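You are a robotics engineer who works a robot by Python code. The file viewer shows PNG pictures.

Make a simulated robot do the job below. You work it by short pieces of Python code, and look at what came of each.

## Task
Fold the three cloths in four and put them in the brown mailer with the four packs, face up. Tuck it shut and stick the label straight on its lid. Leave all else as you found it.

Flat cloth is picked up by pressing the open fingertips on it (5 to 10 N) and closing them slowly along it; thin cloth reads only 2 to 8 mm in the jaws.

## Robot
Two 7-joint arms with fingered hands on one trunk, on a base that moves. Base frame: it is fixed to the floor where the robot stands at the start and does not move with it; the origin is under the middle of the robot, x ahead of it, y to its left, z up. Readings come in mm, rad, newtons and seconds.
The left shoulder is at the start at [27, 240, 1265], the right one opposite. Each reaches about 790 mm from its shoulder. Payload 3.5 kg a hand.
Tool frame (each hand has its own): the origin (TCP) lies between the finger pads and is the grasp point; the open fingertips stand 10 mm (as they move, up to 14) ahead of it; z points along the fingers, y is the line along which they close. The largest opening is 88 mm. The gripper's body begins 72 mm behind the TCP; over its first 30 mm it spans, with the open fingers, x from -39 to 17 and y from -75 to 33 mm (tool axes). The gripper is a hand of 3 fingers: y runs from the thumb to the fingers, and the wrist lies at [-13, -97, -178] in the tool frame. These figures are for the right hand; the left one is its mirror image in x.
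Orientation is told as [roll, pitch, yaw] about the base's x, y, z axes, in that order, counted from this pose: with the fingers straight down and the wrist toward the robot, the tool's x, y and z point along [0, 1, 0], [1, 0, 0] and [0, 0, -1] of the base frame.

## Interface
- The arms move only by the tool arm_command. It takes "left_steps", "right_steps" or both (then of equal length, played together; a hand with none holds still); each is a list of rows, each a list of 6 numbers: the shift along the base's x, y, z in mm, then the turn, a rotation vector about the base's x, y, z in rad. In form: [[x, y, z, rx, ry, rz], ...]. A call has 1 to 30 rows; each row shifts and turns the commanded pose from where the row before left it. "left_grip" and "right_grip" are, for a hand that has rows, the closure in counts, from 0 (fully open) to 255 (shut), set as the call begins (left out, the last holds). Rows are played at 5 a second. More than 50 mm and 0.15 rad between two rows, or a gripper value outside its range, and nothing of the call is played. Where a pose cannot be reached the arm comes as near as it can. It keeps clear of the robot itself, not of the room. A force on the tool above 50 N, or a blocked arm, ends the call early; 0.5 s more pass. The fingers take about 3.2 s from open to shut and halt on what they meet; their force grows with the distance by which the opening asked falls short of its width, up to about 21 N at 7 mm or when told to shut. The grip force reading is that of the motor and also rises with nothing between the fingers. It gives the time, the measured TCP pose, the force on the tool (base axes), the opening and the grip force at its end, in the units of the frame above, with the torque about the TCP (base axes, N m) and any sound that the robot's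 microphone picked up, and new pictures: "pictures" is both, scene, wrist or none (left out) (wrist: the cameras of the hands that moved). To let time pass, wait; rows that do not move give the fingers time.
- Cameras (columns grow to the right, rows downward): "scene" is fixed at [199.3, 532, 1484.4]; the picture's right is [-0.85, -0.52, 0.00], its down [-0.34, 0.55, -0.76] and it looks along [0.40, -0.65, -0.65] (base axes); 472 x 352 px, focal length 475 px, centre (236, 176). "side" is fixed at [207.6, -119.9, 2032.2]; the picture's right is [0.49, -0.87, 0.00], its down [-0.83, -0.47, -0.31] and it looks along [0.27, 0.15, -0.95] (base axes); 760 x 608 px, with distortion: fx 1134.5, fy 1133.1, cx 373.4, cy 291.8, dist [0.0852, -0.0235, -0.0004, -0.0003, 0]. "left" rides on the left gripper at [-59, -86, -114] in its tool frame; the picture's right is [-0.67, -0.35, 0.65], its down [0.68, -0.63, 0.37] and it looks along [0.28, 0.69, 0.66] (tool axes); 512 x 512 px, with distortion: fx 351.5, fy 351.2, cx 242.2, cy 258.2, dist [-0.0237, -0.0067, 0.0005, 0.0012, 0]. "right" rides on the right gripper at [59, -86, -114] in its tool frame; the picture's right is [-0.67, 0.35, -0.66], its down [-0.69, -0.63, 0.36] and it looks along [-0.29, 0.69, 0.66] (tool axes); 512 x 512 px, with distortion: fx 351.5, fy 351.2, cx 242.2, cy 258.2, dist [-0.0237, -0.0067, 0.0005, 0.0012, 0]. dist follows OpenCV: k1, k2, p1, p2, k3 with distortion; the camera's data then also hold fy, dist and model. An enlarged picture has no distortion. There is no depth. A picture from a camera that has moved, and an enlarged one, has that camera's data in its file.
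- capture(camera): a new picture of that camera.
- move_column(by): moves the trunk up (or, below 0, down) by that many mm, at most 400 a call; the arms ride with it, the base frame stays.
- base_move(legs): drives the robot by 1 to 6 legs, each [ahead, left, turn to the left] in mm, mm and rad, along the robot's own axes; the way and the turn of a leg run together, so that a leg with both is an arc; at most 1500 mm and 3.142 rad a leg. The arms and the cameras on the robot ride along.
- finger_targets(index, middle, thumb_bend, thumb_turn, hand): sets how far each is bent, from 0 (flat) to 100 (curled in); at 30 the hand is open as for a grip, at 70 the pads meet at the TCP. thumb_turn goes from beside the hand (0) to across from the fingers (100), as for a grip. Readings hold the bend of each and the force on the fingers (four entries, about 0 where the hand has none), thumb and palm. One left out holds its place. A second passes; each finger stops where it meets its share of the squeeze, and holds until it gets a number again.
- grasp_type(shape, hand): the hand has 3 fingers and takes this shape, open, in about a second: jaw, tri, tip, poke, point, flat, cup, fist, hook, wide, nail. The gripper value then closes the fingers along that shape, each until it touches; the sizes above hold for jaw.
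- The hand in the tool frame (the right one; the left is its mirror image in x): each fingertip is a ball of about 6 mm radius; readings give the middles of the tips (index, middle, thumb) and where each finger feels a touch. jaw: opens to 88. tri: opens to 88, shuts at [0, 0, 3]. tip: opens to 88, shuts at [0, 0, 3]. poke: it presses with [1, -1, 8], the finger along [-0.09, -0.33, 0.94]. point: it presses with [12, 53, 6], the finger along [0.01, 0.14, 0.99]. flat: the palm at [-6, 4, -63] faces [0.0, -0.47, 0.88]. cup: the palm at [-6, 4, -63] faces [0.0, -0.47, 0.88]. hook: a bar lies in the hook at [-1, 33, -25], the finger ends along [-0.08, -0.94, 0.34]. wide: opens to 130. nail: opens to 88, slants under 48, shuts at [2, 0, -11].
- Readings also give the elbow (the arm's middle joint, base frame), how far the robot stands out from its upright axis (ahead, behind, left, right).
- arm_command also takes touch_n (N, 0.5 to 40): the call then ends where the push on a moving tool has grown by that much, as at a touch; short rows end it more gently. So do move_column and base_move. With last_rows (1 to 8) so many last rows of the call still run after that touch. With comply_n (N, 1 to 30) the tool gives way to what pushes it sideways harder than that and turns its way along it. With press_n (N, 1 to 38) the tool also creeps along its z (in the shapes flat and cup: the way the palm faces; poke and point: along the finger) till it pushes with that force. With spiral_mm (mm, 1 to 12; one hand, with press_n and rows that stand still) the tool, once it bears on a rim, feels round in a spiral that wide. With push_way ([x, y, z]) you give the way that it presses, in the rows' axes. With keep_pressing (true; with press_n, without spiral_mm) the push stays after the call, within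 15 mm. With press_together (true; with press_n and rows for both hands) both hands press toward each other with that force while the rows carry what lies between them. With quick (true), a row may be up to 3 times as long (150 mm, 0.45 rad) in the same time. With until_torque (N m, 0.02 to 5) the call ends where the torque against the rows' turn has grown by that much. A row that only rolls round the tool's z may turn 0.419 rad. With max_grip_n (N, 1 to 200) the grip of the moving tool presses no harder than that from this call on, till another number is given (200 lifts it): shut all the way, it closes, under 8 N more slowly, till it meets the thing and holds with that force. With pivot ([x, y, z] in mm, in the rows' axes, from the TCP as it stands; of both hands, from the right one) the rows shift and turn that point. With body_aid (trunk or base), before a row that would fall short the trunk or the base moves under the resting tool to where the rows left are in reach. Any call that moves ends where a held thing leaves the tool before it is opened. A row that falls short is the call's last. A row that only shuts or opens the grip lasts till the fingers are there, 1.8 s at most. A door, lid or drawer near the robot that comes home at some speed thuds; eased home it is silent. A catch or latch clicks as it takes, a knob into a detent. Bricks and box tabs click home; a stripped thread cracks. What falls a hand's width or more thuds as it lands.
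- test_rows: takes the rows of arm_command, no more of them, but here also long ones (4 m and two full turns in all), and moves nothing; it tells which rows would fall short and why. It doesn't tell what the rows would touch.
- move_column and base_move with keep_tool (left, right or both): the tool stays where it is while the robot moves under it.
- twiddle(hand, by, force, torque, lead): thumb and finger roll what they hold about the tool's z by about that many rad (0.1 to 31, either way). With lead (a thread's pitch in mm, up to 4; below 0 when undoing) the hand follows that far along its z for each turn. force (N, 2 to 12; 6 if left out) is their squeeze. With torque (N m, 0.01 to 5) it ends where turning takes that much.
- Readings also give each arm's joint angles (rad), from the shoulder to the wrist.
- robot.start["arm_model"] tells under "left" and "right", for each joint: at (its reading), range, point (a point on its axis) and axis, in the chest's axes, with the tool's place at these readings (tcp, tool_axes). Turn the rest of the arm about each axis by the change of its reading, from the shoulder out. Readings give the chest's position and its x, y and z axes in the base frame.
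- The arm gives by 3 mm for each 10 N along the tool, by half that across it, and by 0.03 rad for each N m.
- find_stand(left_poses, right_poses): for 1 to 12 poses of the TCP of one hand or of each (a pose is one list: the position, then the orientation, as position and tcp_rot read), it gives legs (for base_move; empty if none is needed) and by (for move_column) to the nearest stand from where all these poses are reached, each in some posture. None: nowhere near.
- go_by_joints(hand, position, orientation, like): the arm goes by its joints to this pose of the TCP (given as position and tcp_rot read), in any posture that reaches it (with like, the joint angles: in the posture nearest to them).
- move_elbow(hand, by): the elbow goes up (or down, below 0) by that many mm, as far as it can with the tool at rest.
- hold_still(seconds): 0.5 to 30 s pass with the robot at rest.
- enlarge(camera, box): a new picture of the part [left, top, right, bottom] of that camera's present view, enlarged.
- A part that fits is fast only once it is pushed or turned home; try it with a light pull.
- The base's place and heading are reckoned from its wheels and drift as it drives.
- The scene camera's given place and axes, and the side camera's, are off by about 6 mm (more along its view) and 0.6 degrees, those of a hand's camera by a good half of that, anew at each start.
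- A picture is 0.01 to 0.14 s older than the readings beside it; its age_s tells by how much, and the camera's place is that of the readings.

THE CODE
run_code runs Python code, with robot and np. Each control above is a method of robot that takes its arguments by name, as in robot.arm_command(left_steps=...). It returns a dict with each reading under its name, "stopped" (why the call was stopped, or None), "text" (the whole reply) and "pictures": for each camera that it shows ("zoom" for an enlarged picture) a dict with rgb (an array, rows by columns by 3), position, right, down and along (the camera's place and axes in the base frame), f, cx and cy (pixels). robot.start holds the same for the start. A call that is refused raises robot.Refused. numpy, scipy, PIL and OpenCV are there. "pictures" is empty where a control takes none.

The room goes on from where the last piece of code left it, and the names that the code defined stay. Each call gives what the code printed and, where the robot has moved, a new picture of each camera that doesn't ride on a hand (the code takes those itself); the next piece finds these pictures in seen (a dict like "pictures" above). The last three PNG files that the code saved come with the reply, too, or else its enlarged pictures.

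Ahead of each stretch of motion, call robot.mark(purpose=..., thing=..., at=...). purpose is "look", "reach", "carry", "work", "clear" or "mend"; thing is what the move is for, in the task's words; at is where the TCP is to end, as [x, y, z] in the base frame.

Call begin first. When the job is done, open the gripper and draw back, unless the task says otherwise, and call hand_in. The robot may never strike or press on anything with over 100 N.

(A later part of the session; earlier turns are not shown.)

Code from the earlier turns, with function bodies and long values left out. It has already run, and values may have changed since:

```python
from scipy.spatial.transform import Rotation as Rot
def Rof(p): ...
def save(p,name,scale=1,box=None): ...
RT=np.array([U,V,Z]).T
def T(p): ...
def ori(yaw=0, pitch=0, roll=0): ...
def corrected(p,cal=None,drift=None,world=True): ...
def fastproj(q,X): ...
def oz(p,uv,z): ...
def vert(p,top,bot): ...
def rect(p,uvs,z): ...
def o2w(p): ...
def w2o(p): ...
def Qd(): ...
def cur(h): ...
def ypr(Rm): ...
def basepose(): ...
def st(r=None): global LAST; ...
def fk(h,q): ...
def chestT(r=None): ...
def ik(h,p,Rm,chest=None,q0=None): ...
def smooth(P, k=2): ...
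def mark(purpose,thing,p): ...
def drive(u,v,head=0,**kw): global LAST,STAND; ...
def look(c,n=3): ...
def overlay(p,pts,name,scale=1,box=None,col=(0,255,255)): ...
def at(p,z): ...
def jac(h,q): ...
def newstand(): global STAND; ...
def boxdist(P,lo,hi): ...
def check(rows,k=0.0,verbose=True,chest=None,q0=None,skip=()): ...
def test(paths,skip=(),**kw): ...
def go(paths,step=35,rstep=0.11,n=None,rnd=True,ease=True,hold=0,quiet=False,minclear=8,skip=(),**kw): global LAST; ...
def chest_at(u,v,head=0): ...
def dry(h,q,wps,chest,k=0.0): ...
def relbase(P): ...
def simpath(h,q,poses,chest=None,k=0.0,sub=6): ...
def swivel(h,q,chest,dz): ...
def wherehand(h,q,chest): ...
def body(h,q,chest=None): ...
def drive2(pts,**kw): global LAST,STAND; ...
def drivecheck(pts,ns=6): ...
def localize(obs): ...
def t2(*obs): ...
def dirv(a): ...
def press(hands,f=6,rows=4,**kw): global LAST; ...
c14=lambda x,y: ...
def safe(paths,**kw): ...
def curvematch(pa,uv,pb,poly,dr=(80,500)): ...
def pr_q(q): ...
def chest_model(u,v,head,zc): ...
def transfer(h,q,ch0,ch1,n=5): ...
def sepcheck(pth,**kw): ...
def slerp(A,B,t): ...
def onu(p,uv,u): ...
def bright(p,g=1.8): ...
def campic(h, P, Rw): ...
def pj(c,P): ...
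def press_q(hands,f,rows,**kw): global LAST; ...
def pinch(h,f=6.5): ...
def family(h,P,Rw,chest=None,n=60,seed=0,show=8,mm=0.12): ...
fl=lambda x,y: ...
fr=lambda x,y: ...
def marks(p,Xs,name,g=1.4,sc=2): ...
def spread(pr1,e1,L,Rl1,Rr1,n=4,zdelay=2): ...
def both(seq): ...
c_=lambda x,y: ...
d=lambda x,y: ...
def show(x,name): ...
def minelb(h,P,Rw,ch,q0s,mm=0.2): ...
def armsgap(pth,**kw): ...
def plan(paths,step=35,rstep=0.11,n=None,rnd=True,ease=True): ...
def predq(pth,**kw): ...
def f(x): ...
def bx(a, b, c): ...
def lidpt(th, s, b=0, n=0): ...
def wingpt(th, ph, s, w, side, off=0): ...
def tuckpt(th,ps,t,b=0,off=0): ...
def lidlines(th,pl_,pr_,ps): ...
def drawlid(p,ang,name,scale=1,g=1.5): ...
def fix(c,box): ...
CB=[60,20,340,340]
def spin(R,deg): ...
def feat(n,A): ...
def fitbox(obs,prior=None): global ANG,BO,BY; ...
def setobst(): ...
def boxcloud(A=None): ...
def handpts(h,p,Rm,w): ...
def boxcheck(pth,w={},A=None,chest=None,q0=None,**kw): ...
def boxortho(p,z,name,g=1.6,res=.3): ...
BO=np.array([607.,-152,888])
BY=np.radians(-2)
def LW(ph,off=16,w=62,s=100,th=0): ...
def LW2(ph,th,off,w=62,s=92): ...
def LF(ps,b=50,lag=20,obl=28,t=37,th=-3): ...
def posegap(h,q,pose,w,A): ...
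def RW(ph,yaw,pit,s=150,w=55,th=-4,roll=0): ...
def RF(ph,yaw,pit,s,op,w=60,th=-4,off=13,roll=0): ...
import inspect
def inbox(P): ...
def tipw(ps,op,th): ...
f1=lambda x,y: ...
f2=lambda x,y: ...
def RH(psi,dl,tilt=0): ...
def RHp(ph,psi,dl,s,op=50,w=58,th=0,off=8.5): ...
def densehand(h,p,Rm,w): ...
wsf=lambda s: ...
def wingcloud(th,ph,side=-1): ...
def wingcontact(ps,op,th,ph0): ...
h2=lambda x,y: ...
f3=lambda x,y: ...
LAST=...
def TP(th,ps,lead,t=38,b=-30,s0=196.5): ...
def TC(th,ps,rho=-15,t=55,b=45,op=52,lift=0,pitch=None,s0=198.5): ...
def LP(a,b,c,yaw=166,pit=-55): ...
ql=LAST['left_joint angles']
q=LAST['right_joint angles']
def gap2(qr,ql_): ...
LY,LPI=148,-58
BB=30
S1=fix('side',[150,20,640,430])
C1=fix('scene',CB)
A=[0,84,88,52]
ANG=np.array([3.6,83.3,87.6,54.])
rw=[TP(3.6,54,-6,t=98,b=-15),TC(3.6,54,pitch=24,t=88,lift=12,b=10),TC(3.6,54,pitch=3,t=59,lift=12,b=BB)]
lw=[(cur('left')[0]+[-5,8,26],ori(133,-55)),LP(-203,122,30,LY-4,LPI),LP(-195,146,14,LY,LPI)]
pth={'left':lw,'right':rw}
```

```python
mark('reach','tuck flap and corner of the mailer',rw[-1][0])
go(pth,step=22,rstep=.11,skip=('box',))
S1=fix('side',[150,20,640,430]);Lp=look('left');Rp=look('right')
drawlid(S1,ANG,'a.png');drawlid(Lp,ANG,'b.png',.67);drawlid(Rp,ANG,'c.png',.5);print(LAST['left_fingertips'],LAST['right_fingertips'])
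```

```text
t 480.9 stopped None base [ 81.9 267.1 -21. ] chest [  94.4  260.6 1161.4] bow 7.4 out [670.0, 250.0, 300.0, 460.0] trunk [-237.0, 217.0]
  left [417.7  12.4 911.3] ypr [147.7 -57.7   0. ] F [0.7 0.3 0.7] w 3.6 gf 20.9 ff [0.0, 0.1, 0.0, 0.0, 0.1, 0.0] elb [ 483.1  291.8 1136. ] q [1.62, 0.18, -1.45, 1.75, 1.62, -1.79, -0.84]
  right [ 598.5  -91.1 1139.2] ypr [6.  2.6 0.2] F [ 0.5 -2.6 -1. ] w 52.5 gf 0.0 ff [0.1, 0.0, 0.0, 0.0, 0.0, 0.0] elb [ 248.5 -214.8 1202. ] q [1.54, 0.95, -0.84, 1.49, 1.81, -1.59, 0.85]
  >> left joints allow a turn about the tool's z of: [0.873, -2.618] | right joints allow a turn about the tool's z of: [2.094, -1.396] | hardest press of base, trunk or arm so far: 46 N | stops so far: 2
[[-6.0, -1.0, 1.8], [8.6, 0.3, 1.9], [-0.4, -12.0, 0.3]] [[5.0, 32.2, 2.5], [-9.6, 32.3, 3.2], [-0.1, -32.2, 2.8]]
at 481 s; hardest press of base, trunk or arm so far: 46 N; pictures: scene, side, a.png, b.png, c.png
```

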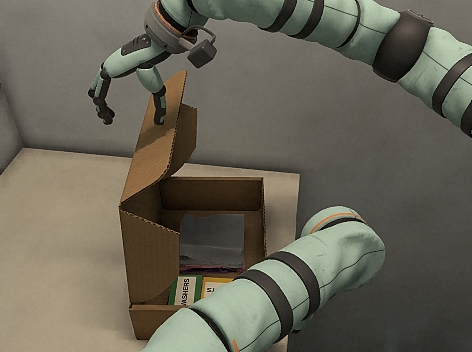

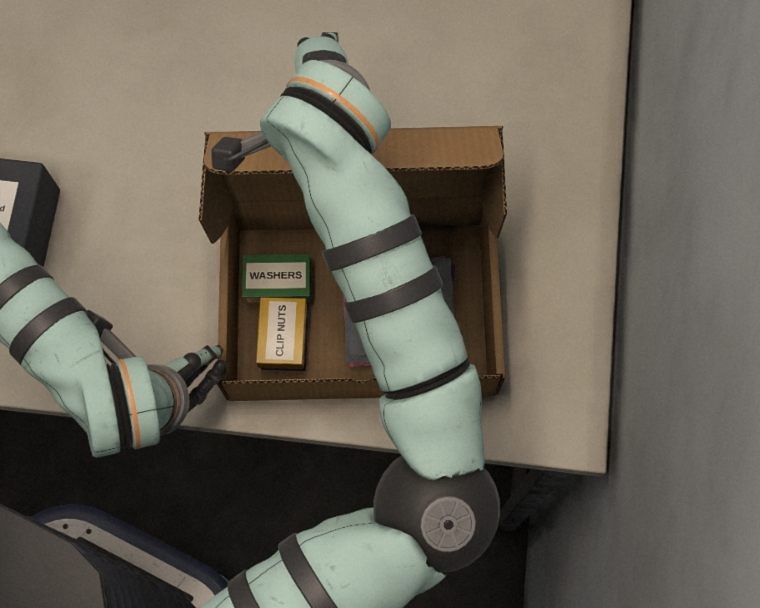

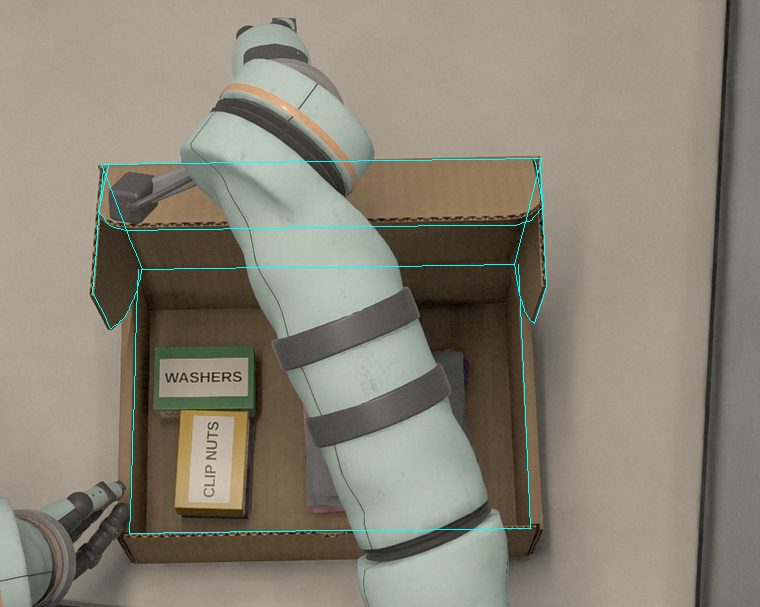

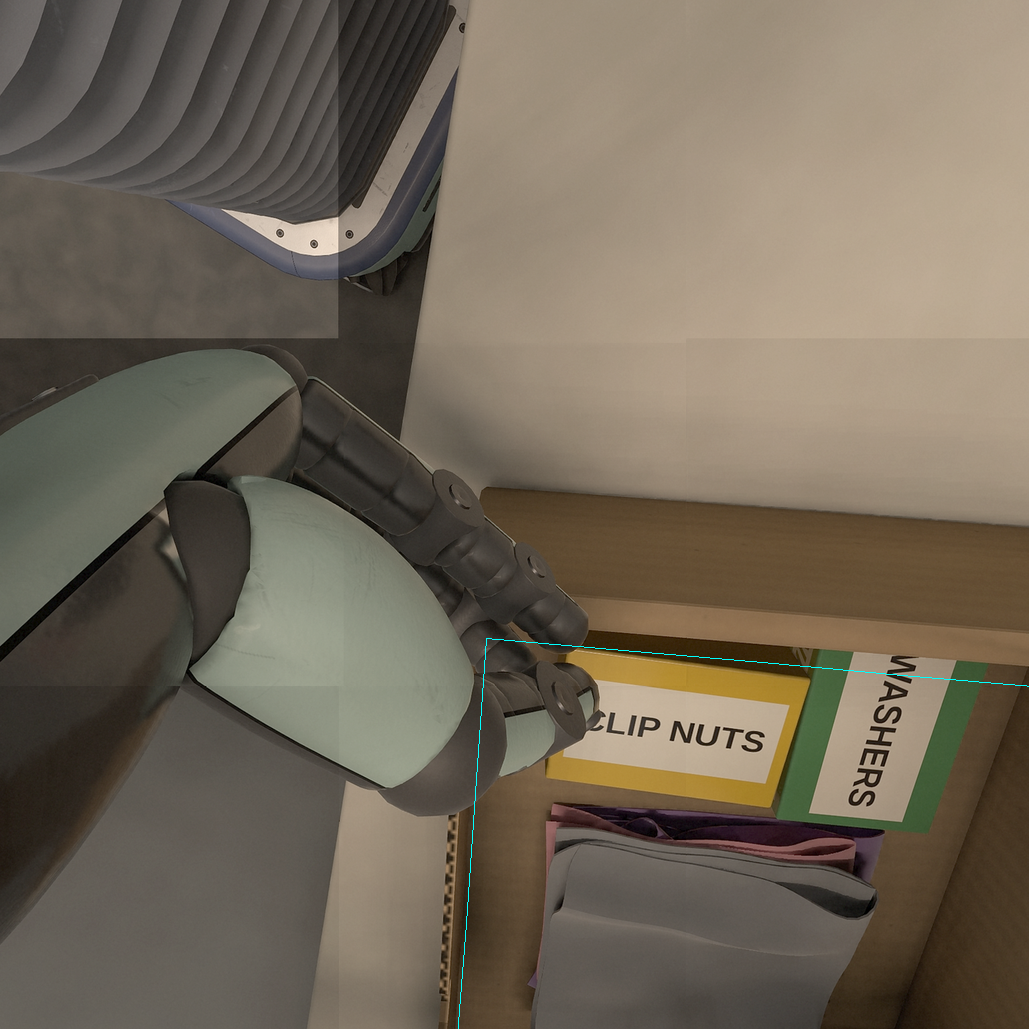

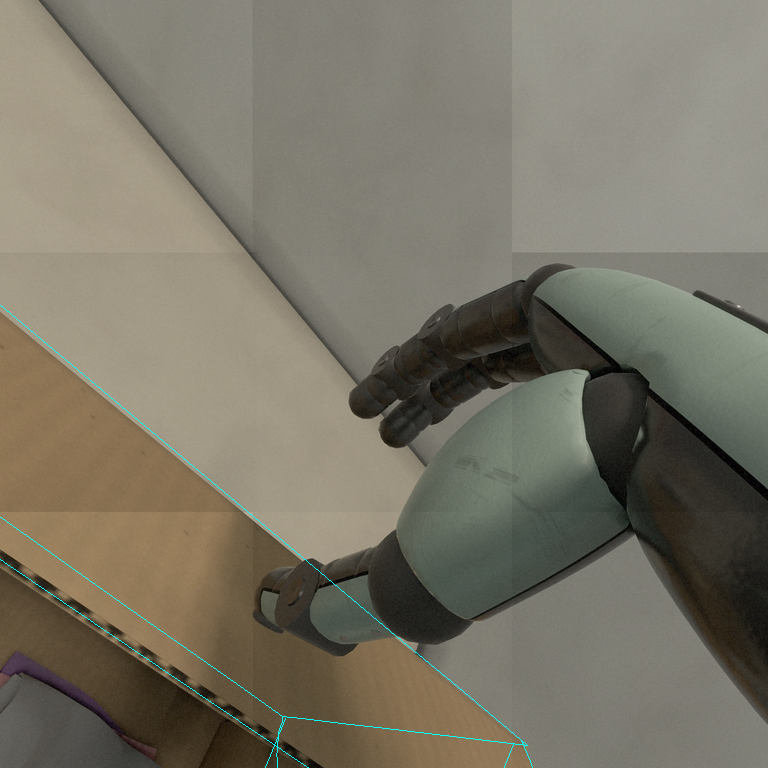

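```python
def bz(p,uv,z,sc=1.):
    q=corrected(p);u=(np.array(uv)/sc-.5);d=Rof(q).T@[(u[0]-q['cx'])/q['f'],(u[1]-q['cy'])/q['f'],1];X=q['position']+d*(z-q['position'][2])/d[2];return inbox(T(X)).round(1)
for nm,uv,z in [('in',(600,631),888),('in',(1020,665),888),('out',(600,594),888),('out',(1020,630),888),('bot',(486,488),802),('bot',(1020,525),802),('frontwall',(450,850),888),('frontwall',(444,990),888)]: print(nm,bz(Lp,uv,z,.67))
p,Rm=cur('left');print([inbox(p+RT.T@Rm@np.array(f)).round(1) for f in LAST['left_fingertips']])
p,Rm=cur('right');print([inbox(p+RT.T@Rm@np.array(f)).round(1) for f in LAST['right_fingertips']])
```

```text
in [-172.9  145.1    0. ]
in [-74.2 145.8   0. ]
out [-174.1  154.9    0. ]
out [-77.  154.8   0. ]
bot [-206.4  152.1  -86. ]
bot [-22.3 154.2 -86. ]
frontwall [-205.9   73.4    0. ]
frontwall [-205.2   19.2    0. ]
[array([-182.6,  154.9,   23.2]), array([-192.2,  143.9,   22. ]), array([-182.5,  147.7,   33.3])]
[array([ 13.1,  34.3, 250.2]), array([ 13.2,  19.7, 249.4]), array([-51.3,  29.4, 247. ])]
at 481 s; hardest press of base, trunk or arm so far: 46 N; pictures: none, as the robot has not moved
```

```python
p,Rm=cur('left');d=Rot.from_euler('z',BY).apply([-5,6.3,0])
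tgt=p+d+[0,0,-13.5]
mark('reach','corner of the mailer (to hold it)',tgt)
go({'left':[(p+d*.8+[0,0,-6],Rm),(tgt,Rm)]},step=6,skip=('box',),quiet=True)
LAST=robot.arm_command(left_steps=[[0]*6]*4,press_n=10,push_way=[0,0,-1],keep_pressing=True);st()
p,Rm=cur('left');print([inbox(p+RT.T@Rm@np.array(f)).round(1) for f in LAST['left_fingertips']],LAST.get('left_touch'))
Lp=look('left');drawlid(Lp,ANG,'b.png',.5)
```

```text
t 483.3 stopped None base [ 81.9 267.1 -21. ] chest [  94.3  261.  1161.4] bow 7.4 out [670.0, 250.0, 310.0, 460.0] trunk [-237.0, 217.0]
  left [412.   18.6 892. ] ypr [147.7 -57.7   0. ] F [1.1 2.1 2.9] w 3.0 gf 3.6 ff [0.0, 2.9, 0.0, 0.1, 0.0, 0.1] elb [ 481.6  293.5 1124. ] q [1.58, 0.18, -1.49, 1.76, 1.57, -1.77, -0.82]
  right [ 598.6  -91.  1139.2] ypr [6.  2.7 0.1] F [ 0.8 -1.9 -0.8] w 52.5 gf 0.1 ff [0.1, 0.0, 0.1, 0.0, 0.0, 0.0] elb [ 248.5 -214.8 1202. ] q [1.54, 0.95, -0.84, 1.49, 1.8, -1.59, 0.85]
  >> left joints allow a turn about the tool's z of: [0.873, -2.618] | hardest press of base, trunk or arm so far: 46 N | stops so far: 2
[array([-187.4,  161.9,    4.6]), array([-196.1,  149.3,    4. ]), array([-191. ,  155.9,   11.6])] [None, [10.3, 4.2, 2.6], None]
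at 483 s; hardest press of base, trunk or arm so far: 46 N; pictures: scene, side, b.png
```

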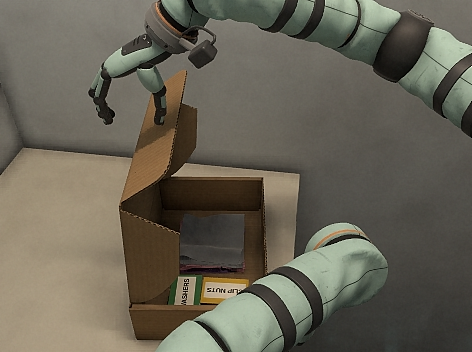

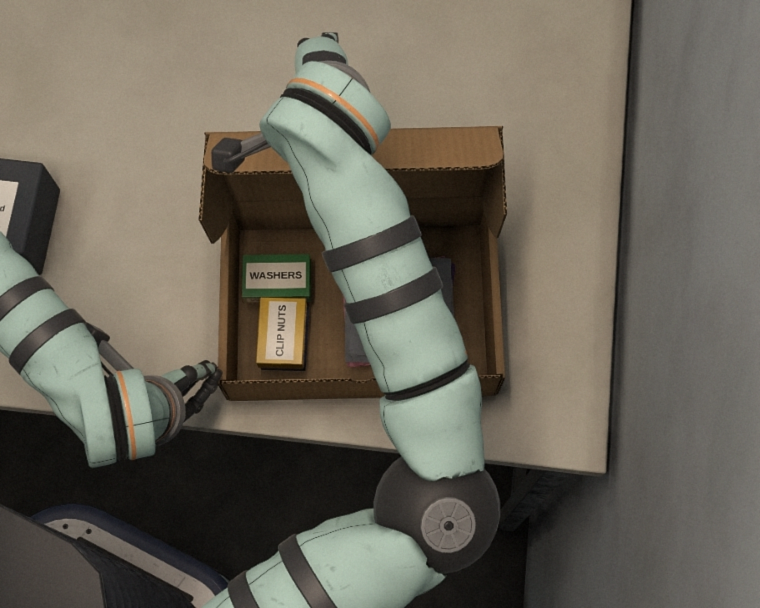

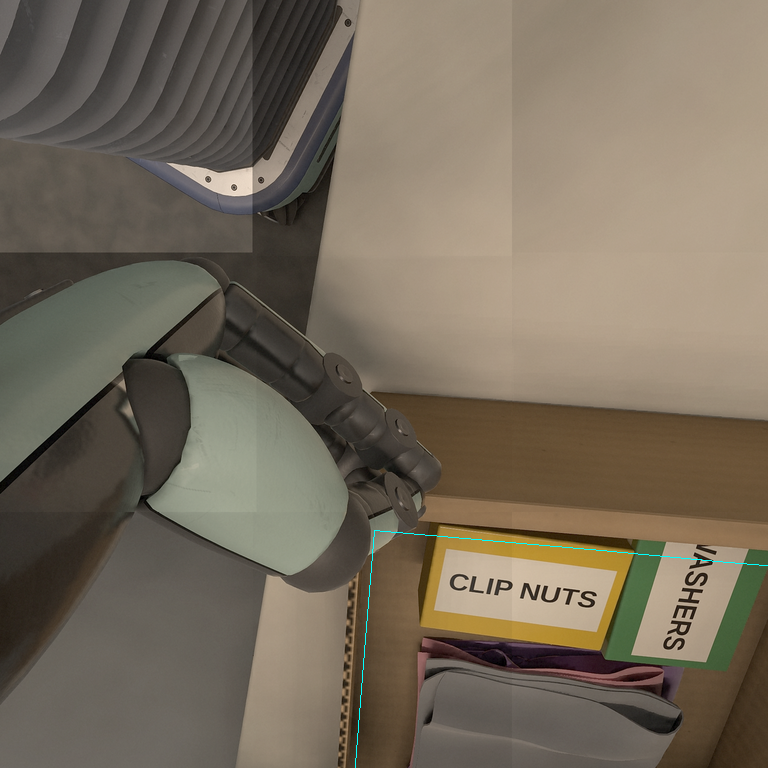

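```python
print({k:v for k,v in LAST.items() if 'press' in k})
LAST=robot.arm_command(left_steps=[[0]*6]*4,press_n=10,push_way=[0,0,-1],keep_pressing=True);st()
p,Rm=cur('left');print([inbox(p+RT.T@Rm@np.array(f)).round(1) for f in LAST['left_fingertips']],LAST.get('left_touch'),{k:v for k,v in LAST.items() if 'press' in k})
print('flap tip edge in right cam',[bz(Rp,uv,z,.5) for uv in [(60,600),(250,712)] for z in (1128,1132)], inbox(tuckpt(3.6,54,75,30)))
```

```text
{'left_still pressing with': 10, 'hardest press of base, trunk or arm so far': '46 N'}
t 484.6 stopped None base [ 81.9 267.1 -21. ] chest [  93.7  260.8 1161.4] bow 7.3 out [670.0, 250.0, 300.0, 460.0] trunk [-237.0, 217.0]
  left [410.9  18.4 888.9] ypr [147.8 -57.7   0.1] F [0.1 0.9 4.2] w 4.3 gf 21.2 ff [0.0, 4.8, 0.0, 0.0, 0.0, 0.0] elb [ 480.7  293.9 1121. ] q [1.58, 0.17, -1.49, 1.76, 1.56, -1.77, -0.82]
  right [ 598.4  -91.3 1139.1] ypr [6.  2.7 0.1] F [ 0.9 -1.8 -0.8] w 52.5 gf 0.1 ff [0.0, 0.0, 0.0, 0.0, 0.0, 0.1] elb [ 248.5 -214.8 1202. ] q [1.54, 0.95, -0.84, 1.49, 1.8, -1.59, 0.85]
  >> left joints allow a turn about the tool's z of: [0.873, -2.618] | hardest press of base, trunk or arm so far: 46 N | stops so far: 2
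[array([-188.7,  160.4,    1.5]), array([-198.7,  149.9,    3.1]), array([-191. ,  153.9,    8.2])] [None, [10.0, -1.1, 2.0], None] {'left_still pressing with': 10, 'hardest press of base, trunk or arm so far': '46 N'}
flap tip edge in right cam [array([-76.2,  67. , 240. ]), array([-77.2,  67.6, 244. ]), array([-73.6,  19.4, 240. ]), array([-74.7,  21.6, 244. ])] [-75.8  30.  238.3]
at 485 s; hardest press of base, trunk or arm so far: 46 N; pictures: scene, side
```

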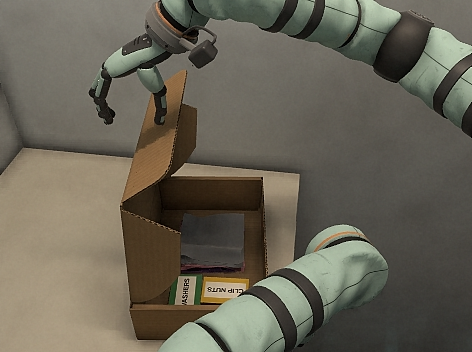

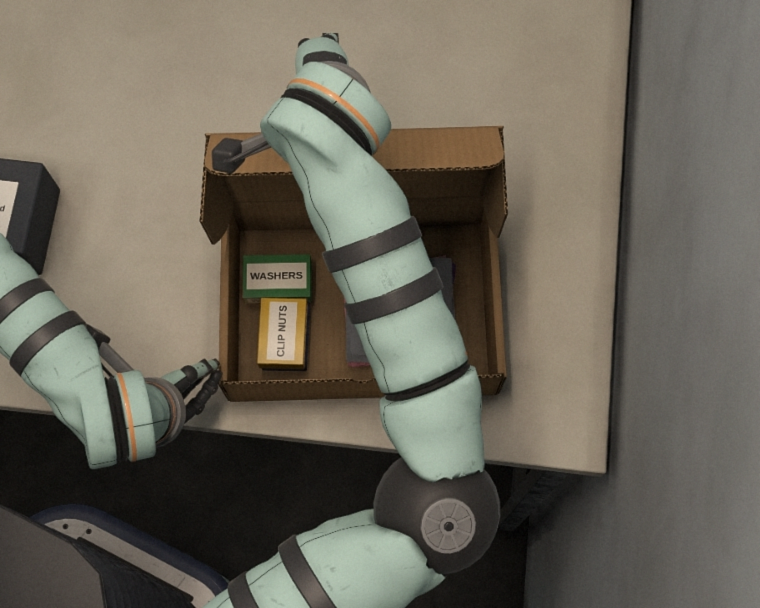

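```python
BO=BO+np.array([-1.5,-1,0])
K=lambda th,ps,t=52,rho=-22,**k:TC(th,ps,rho,t=t,b=BB,op=51.4,**k)
cw=[K(3.6,54,60,pitch=3),K(12,72,58,pitch=3),K(21,90,55,pitch=5),K(32,101,53,pitch=11)]
mark('work','tuck flap and lid of the mailer',cw[-1][0])
go({'right':cw},step=9,rstep=.06,skip=('box',),touch_n=12)
S1=fix('side',[150,20,640,430]);C1=fix('scene',CB)
A=[32,86,88,101]
drawlid(S1,A,'a.png');drawlid(C1,A,'b.png',2)
Rp=look('right');drawlid(Rp,A,'c.png',.5);print(LAST.get('right_touch'),LAST['right_fingertips'])
p,Rm=cur('left');print([inbox(p+RT.T@Rm@np.array(f)).round(1) for f in LAST['left_fingertips']],LAST.get('left_touch'))
```

```text
t 490.9 stopped None base [ 81.9 267.1 -21. ] chest [  91.4  261.5 1161.5] bow 7.2 out [570.0, 250.0, 300.0, 560.0] trunk [-237.0, 217.0]
  left [410.2  18.8 883.2] ypr [148.  -57.9   0.4] F [0.3 2.9 9.6] w 4.0 gf 3.0 ff [0.0, 11.4, 0.0, 0.0, 0.1, 0.0] elb [ 481.1  294.8 1116. ] q [1.56, 0.17, -1.5, 1.75, 1.54, -1.75, -0.83]
  right [ 497.1 -101.6 1036.7] ypr [ 6.4 10.7  0. ] F [ 0.3 -0.9  5.2] w 54.8 gf 0.0 ff [0.0, 0.0, 0.0, 0.1, 5.3, 0.1] elb [ 128.5 -272.7 1145. ] q [1.06, 1.27, -0.72, 2.08, 1.46, -1.22, 0.96]
  >> right joints allow a turn about the tool's z of: [1.396, -1.92] | hardest press of base, trunk or arm so far: 46 N | stops so far: 2
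[None, None, [-0.3, -30.7, 6.8]] [[5.0, 32.2, 2.5], [-9.6, 32.3, 3.2], [-0.1, -32.2, 2.8]]
[array([-188.9,  161.6,   -5.4]), array([-196.4,  151.3,    3.3]), array([-187.1,  153.2,    6.2])] [None, [11.2, -5.2, 1.9], None]
at 491 s; hardest press of base, trunk or arm so far: 46 N; pictures: scene, side, a.png, b.png, c.png
```

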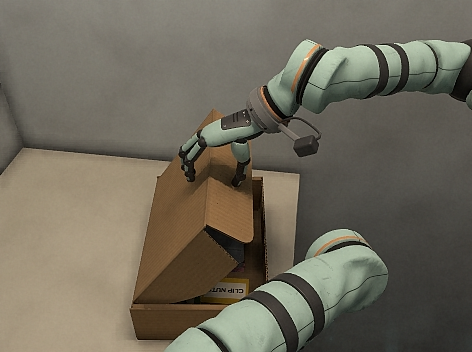

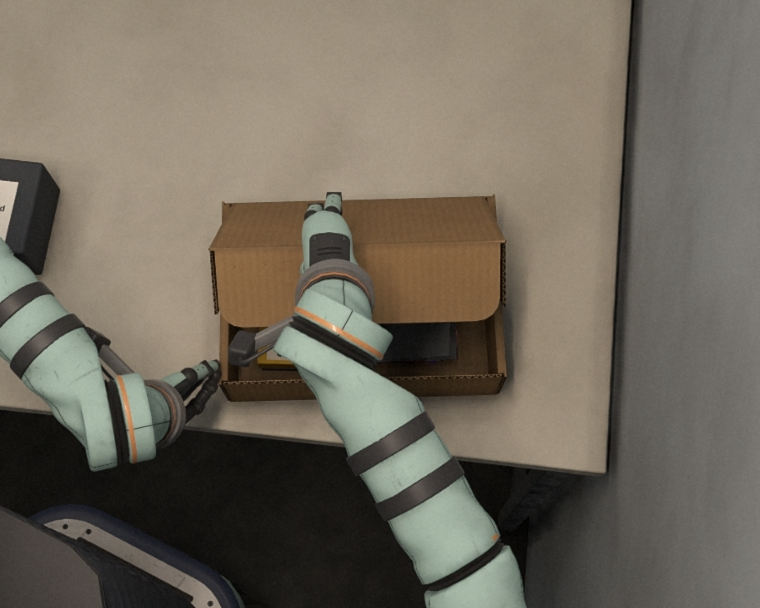

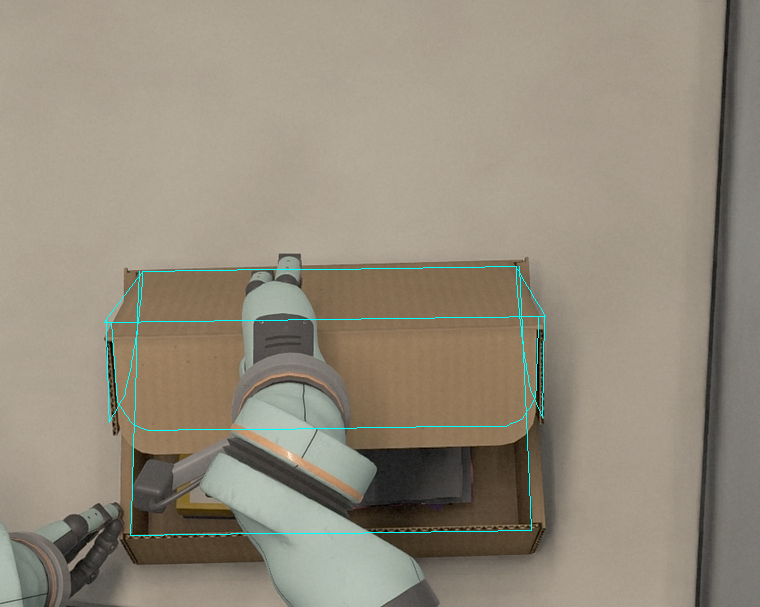

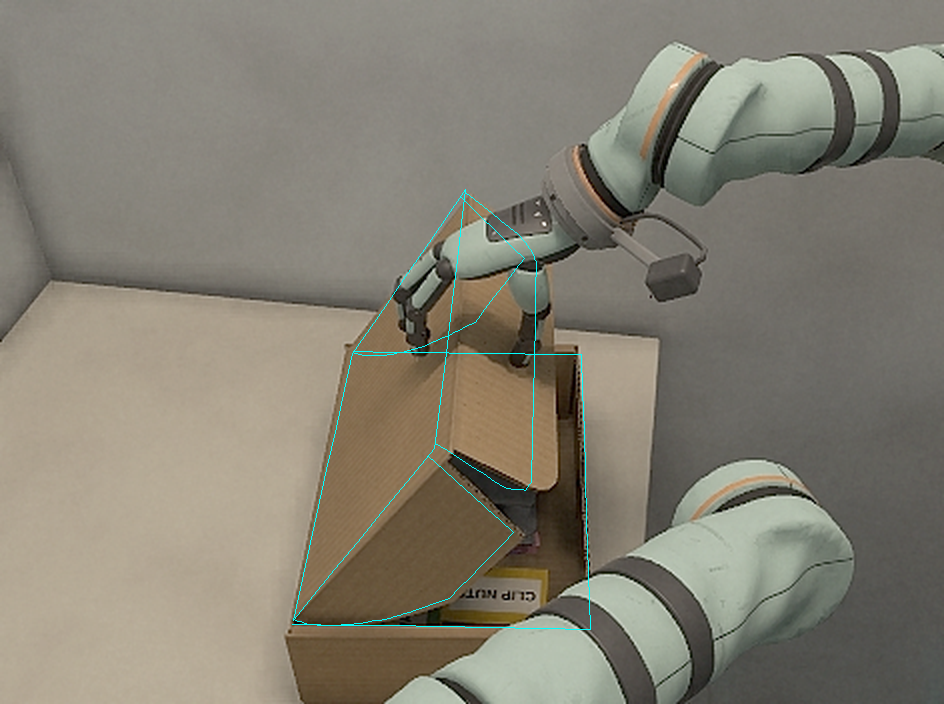

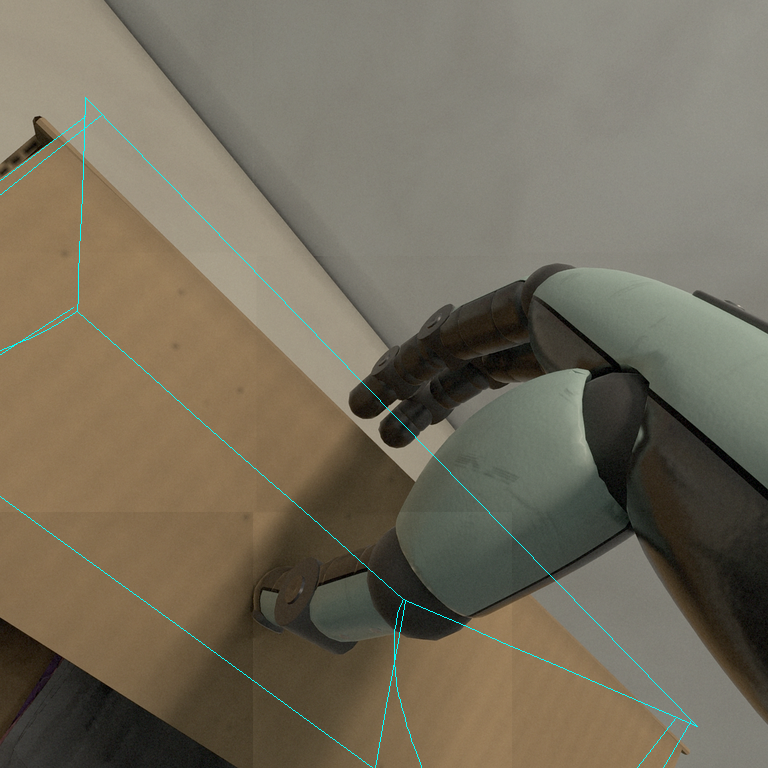

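```python
save(bright(S1,1.6),'a.png',4,box=(90,250,290,580));save(bright(S1,1.6),'b.png',4,box=(400,245,600,575));save(bright(Rp,1.5),'c.png',.67)
```

```text
at 491 s; hardest press of base, trunk or arm so far: 46 N; pictures: a.png, b.png, c.png
```

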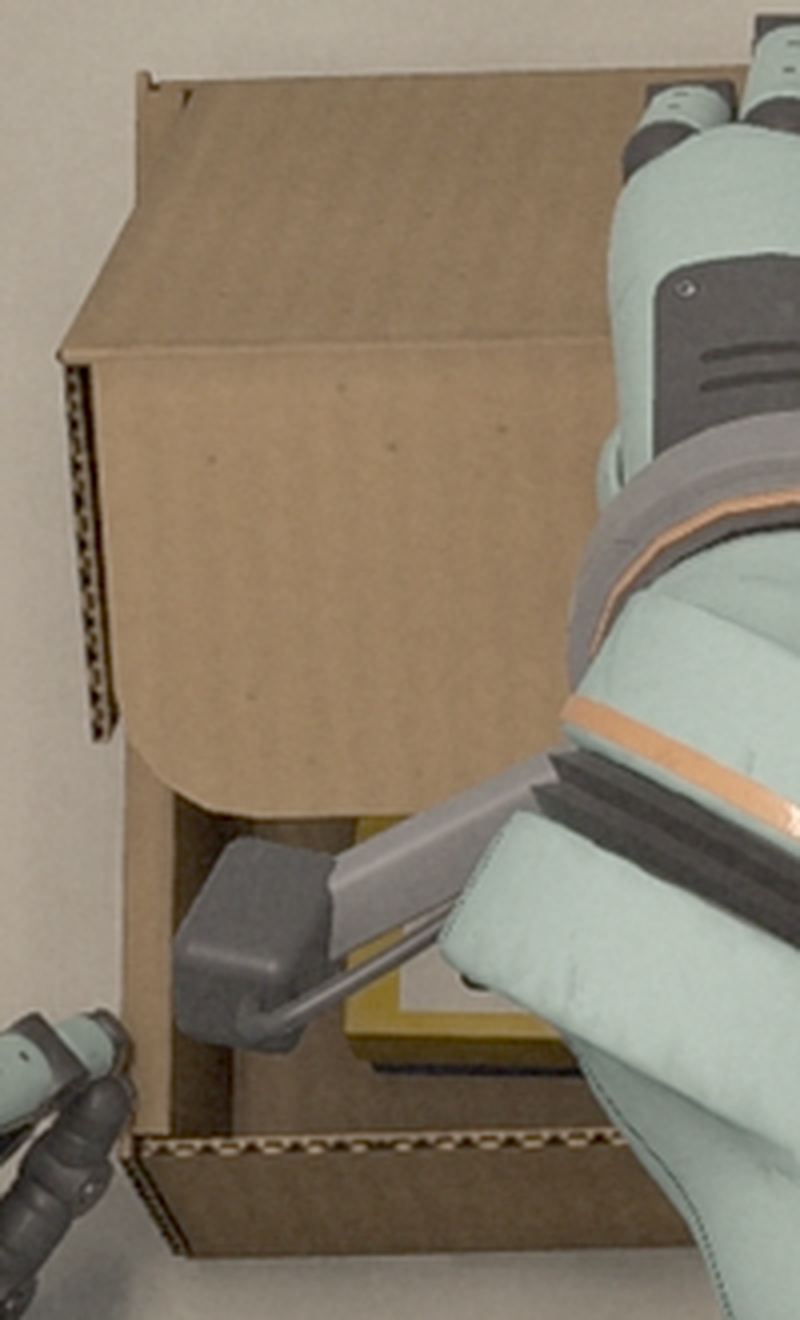

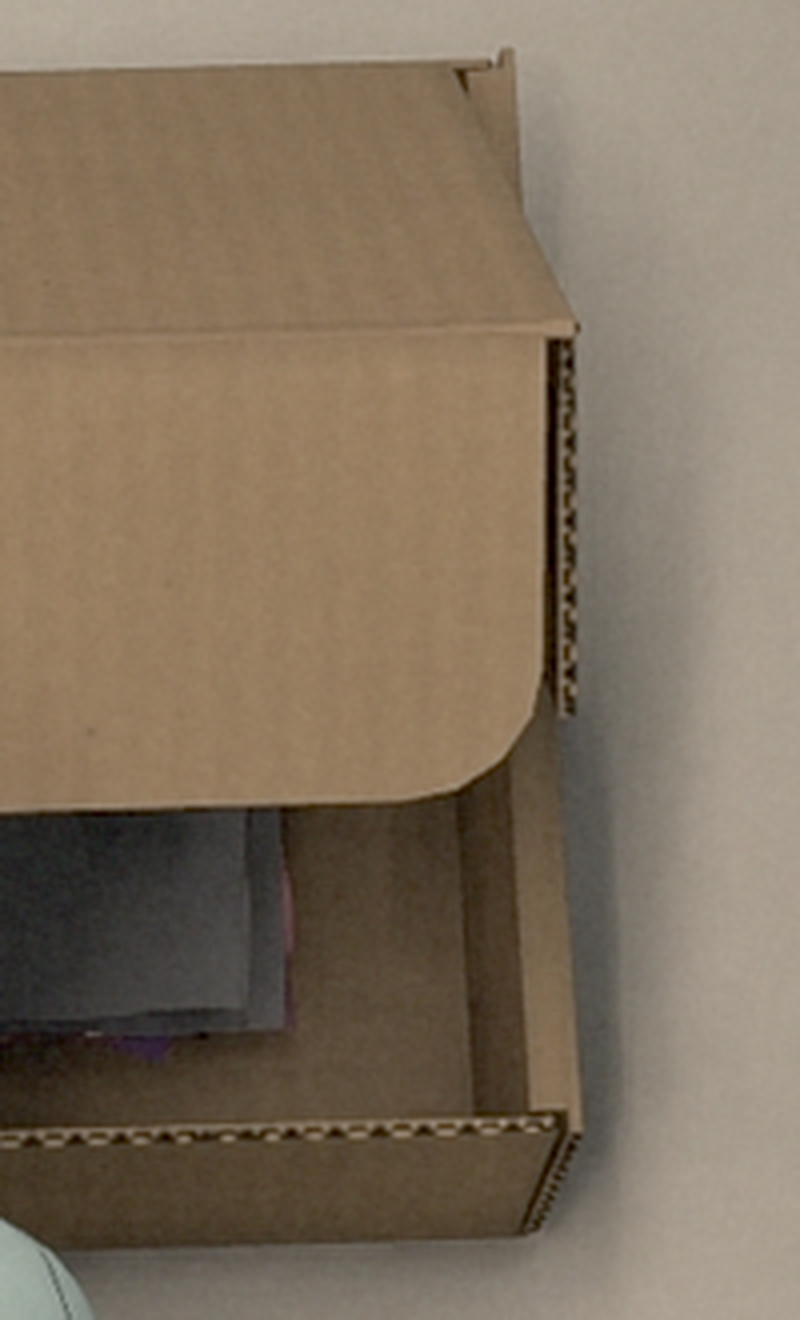

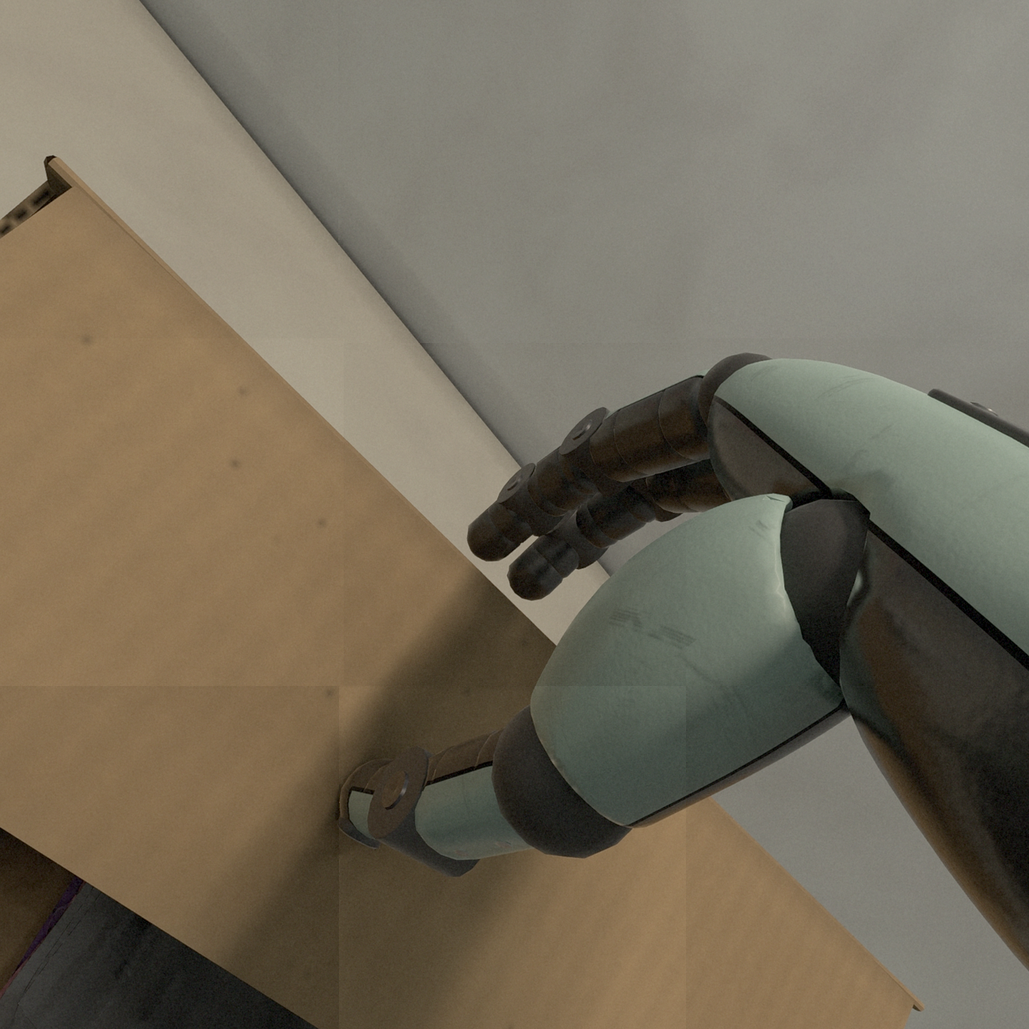

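```python
g1=lambda x,y:(90+x/4-.5,250+y/4-.5);g2=lambda x,y:(400+x/4-.5,245+y/4-.5);f3=lambda x,y:(x/.67-.5,y/.67-.5)
obs=[(S1,'cL',g1(97,355)),(S1,'cR',g2(546,332)),(S1,'wLt',g1(101,740)),(S1,'wRt',g2(568,715)),(S1,'iFL',g1(171,1135)),(S1,'iFR',g2(528,1112)),(S1,'bFR',g2(527,1234)),(S1,'bFL',g1(180,1254)),
(C1,'cL',h2(455,452)),(C1,'wLt',h2(523,537)),(Rp,'cL',f3(74,184)),(Rp,'cR',f3(914,1000))]
fitbox(obs,prior=[36,89,89,95]);yb=np.degrees(BY)
def ray2d(p,uv):  # ray in the (a,c) plane of the mailer
    q=corrected(p);d=Rof(q).T@[(uv[0]-q['cx'])/q['f'],(uv[1]-q['cy'])/q['f'],1];o=inbox(T(q['position']));e=inbox(T(q['position']+100*d));return o[[0,2]],(e-o)[[0,2]]/np.linalg.norm((e-o)[[0,2]])
def tri2d(L):
    A_=[];B_=[]
    for p,uv in L:
        o,d=ray2d(p,uv);n=np.array([-d[1],d[0]]);A_.append(n);B_.append(n@o)
    A_,B_=np.array(A_),np.array(B_);x=np.linalg.lstsq(A_,B_,rcond=None)[0];return x.round(1),(A_@x-B_).round(1)
def oncirc(p,uv,c,r):
    o,d=ray2d(p,uv);f=o-c;b=f@d;D=np.sqrt(b*b-f@f+r*r);return [(o+d*t).round(1) for t in (-b-D,-b+D)]
cr=inbox(lidpt(ANG[0],198.5))[[0,2]];print('crease',cr)
for p_,uv in [(S1,g1(300,818)),(S1,g2(100,808)),(Rp,f3(10,834)),(Rp,f3(300,1018)),(C1,h2(555,400))]:
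    print([ (x,round(np.degrees(np.arctan2(-(x-cr)[0],(x-cr)[1]))%360-ANG[0],1)) for x in oncirc(p_,uv,cr,75)])
print(tri2d([(S1,g1(300,818)),(S1,g2(100,808)),(Rp,f3(10,834)),(Rp,f3(300,1018)),(C1,h2(555,400))]))
p,Rm=cur('right');tp=[inbox(p+RT.T@Rm@np.array(f)).round(1) for f in ([5,32.2,2.5],[0,-34.5,3],LAST['right_touch'][2])];print(tp,np.linalg.norm(tp[1][[0,2]]-cr))
```

```text
box [ 621.4 -116.9    6.9] lid,wL,wR,tuck [35.4 88.6 87.6 95. ] res mm [1.8 0.9 0.5 0.3 0.6 0.3 1.9 1.2 1.7 0.6 1.5 4.8]
crease [-115.1  161.7]
[(array([-190.1,  160.1]), np.float64(55.8)), (array([-178.5,  121.7]), np.float64(86.8))]
[(array([-190.1,  162. ]), np.float64(54.4)), (array([-177.4,  120. ]), np.float64(88.4))]
code290:13: RuntimeWarning: invalid value encountered in sqrt
  o,d=ray2d(p,uv);f=o-c;b=f@d;D=np.sqrt(b*b-f@f+r*r);return [(o+d*t).round(1) for t in (-b-D,-b+D)]
[(array([nan, nan]), np.float64(nan)), (array([nan, nan]), np.float64(nan))]
[(array([nan, nan]), np.float64(nan)), (array([nan, nan]), np.float64(nan))]
[(array([-173.3,  209. ]), np.float64(15.5)), (array([-176.3,  118.4]), np.float64(89.9))]
(array([-176.3,  110.5]), array([-1.1, -1.7,  1.2,  1.4,  0.2]))
[array([-89.4,  34.8, 152.2]), array([-154.9,   30.4,  139.3]), array([-150.4,   30. ,  136.3])] 45.70379292135995
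at 491 s; hardest press of base, trunk or arm so far: 46 N; pictures: none, as the robot has not moved
```

```python
K=lambda th,ps,t=44.5,rho=-22,**k:TC(th,ps,rho,t=t,b=30.4,op=56,**k)
print(K(35.4,95.5,45,pitch=10.7)[0].round(1),cur('right')[0])
cw=[K(44,102),K(53,105.5),K(62,106)]
q=LAST['right_joint angles'];o=simpath('right',q,cw+[K(74,105)])
for i,ps in enumerate(cw+[K(74,105)]): print(ps[0].round(),gap2(o[6*i+5][0],LAST['left_joint angles']),o[6*i+5][0].round(2))
mark('work','tuck flap and lid of the mailer',cw[-1][0])
go({'right':cw},step=9,rstep=.06,skip=('box',),touch_n=8)
S1=fix('side',[150,20,640,430]);C1=fix('scene',CB)
A=[62,89,89,106]
drawlid(S1,A,'a.png');drawlid(C1,A,'b.png',2)
Rp=look('right');drawlid(Rp,A,'c.png',.67);print(LAST.get('right_touch'),LAST['right_fingertips'])
```

```text
[ 497.7 -101.2 1035.7] [ 497.1 -101.6 1036.7]
[ 480. -103. 1014.] (53, 'cam', 'fore') [ 0.8  1.3 -0.6  2.2  1.1 -0.9  1. ]
[ 465. -105.  989.] (51, 'cam', 'fore') [ 0.5  1.3 -0.5  2.3  0.7 -0.7  1. ]
[ 451. -107.  964.] (59, 'cam', 'wrist') [ 0.2  1.1 -0.3  2.3  0.4 -0.5  1. ]
[ 438. -108.  927.] (89, 'cam', 'palm') [-0.   0.9 -0.2  2.2  0.1 -0.2  0.8]
t 494.9 stopped None base [ 81.9 267.1 -21. ] chest [  90.8  261.  1161.5] bow 7.2 out [520.0, 250.0, 300.0, 590.0] trunk [-237.0, 217.0]
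  left [410.5  19.  881.9] ypr [148.  -57.9   0.4] F [ 0.9  1.6 10. ] w 4.0 gf 2.6 ff [0.0, 12.7, 0.0, 0.0, 0.1, 0.1] elb [ 481.5  295.7 1115. ] q [1.56, 0.17, -1.5, 1.75, 1.53, -1.75, -0.83]
  right [ 450.3 -107.1  963.5] ypr [ 7.1 40.2 -0.2] F [-0.9 -1.8  2.9] w 50.2 gf 0.1 ff [0.0, 0.0, 0.0, 0.0, 3.8, 0.1] elb [  -2.8 -244.4 1026. ] q [0.2, 1.14, -0.34, 2.28, 0.4, -0.54, 0.97]
  >> right joints allow a turn about the tool's z of: [1.571, -4.538] | hardest press of base, trunk or arm so far: 46 N | stops so far: 2
[None, None, [-0.2, -29.2, 6.0]] [[5.0, 32.2, 2.5], [-9.6, 32.3, 3.2], [-0.3, -32.1, 1.7]]
at 495 s; hardest press of base, trunk or arm so far: 46 N; pictures: scene, side, a.png, b.png, c.png
```

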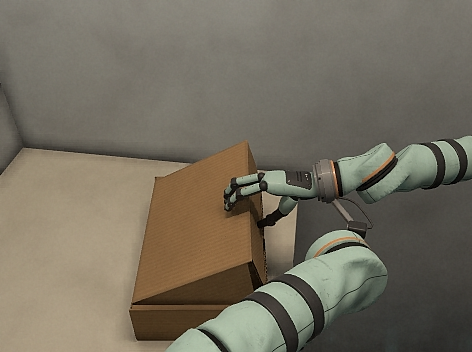

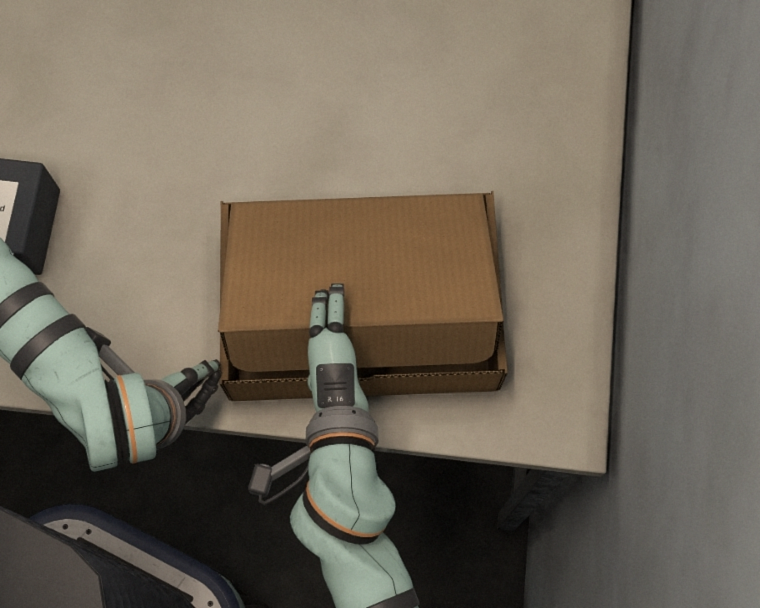

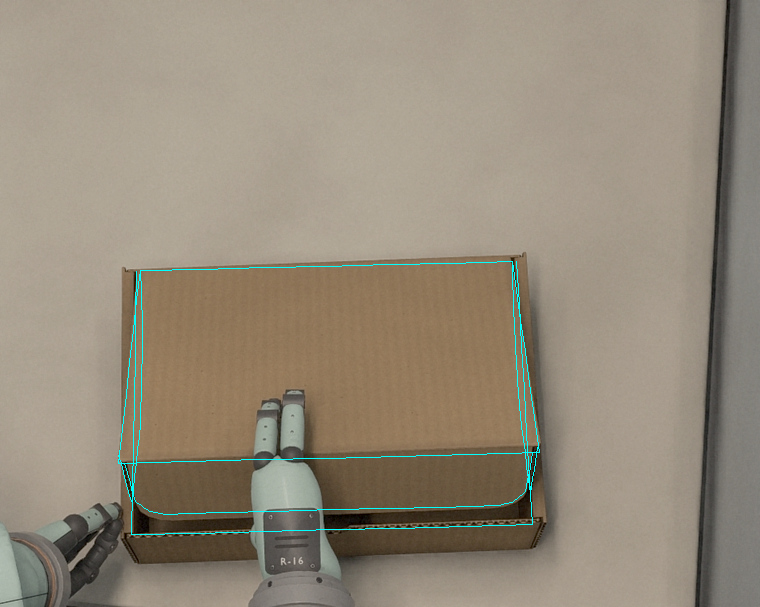

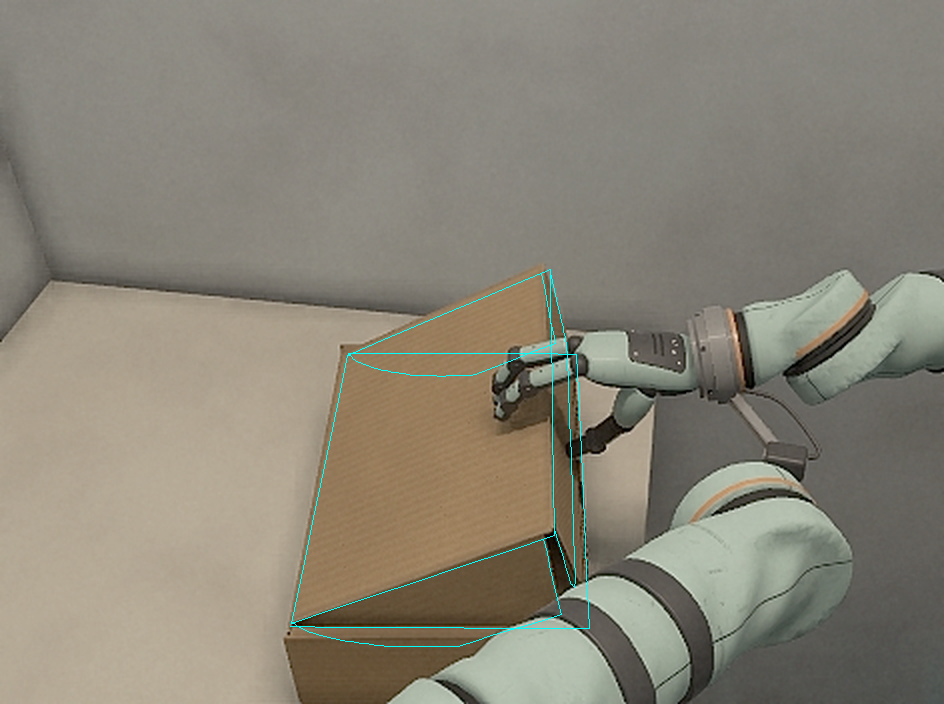

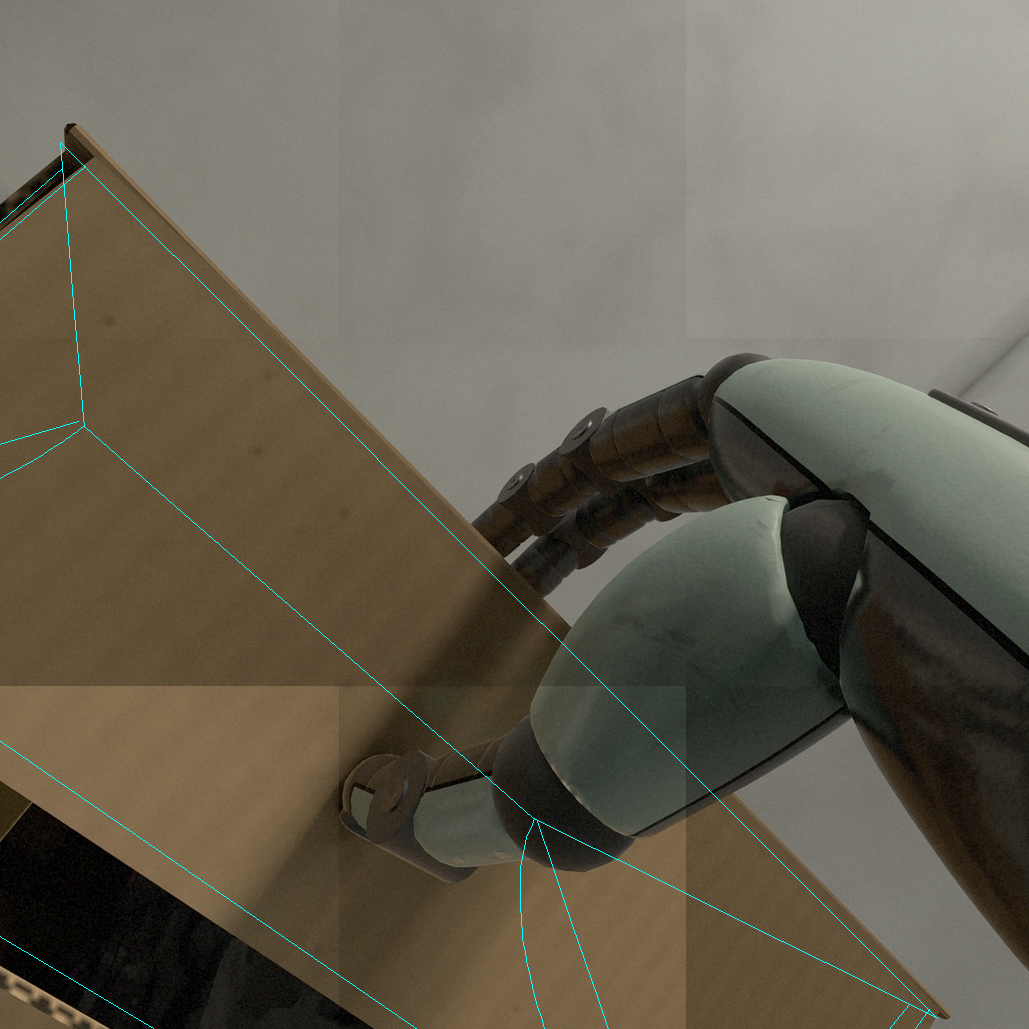

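```python
Z=fix('side',[200,290,530,420]);save(bright(Z,1.8),'a.png',1.6);print(Z['rgb'].shape)
save(bright(Rp,2.0),'c.png',1,box=(0,1050,700,1536))
```

```text
(607, 760, 3)
at 495 s; hardest press of base, trunk or arm so far: 46 N; pictures: a.png, c.png
```

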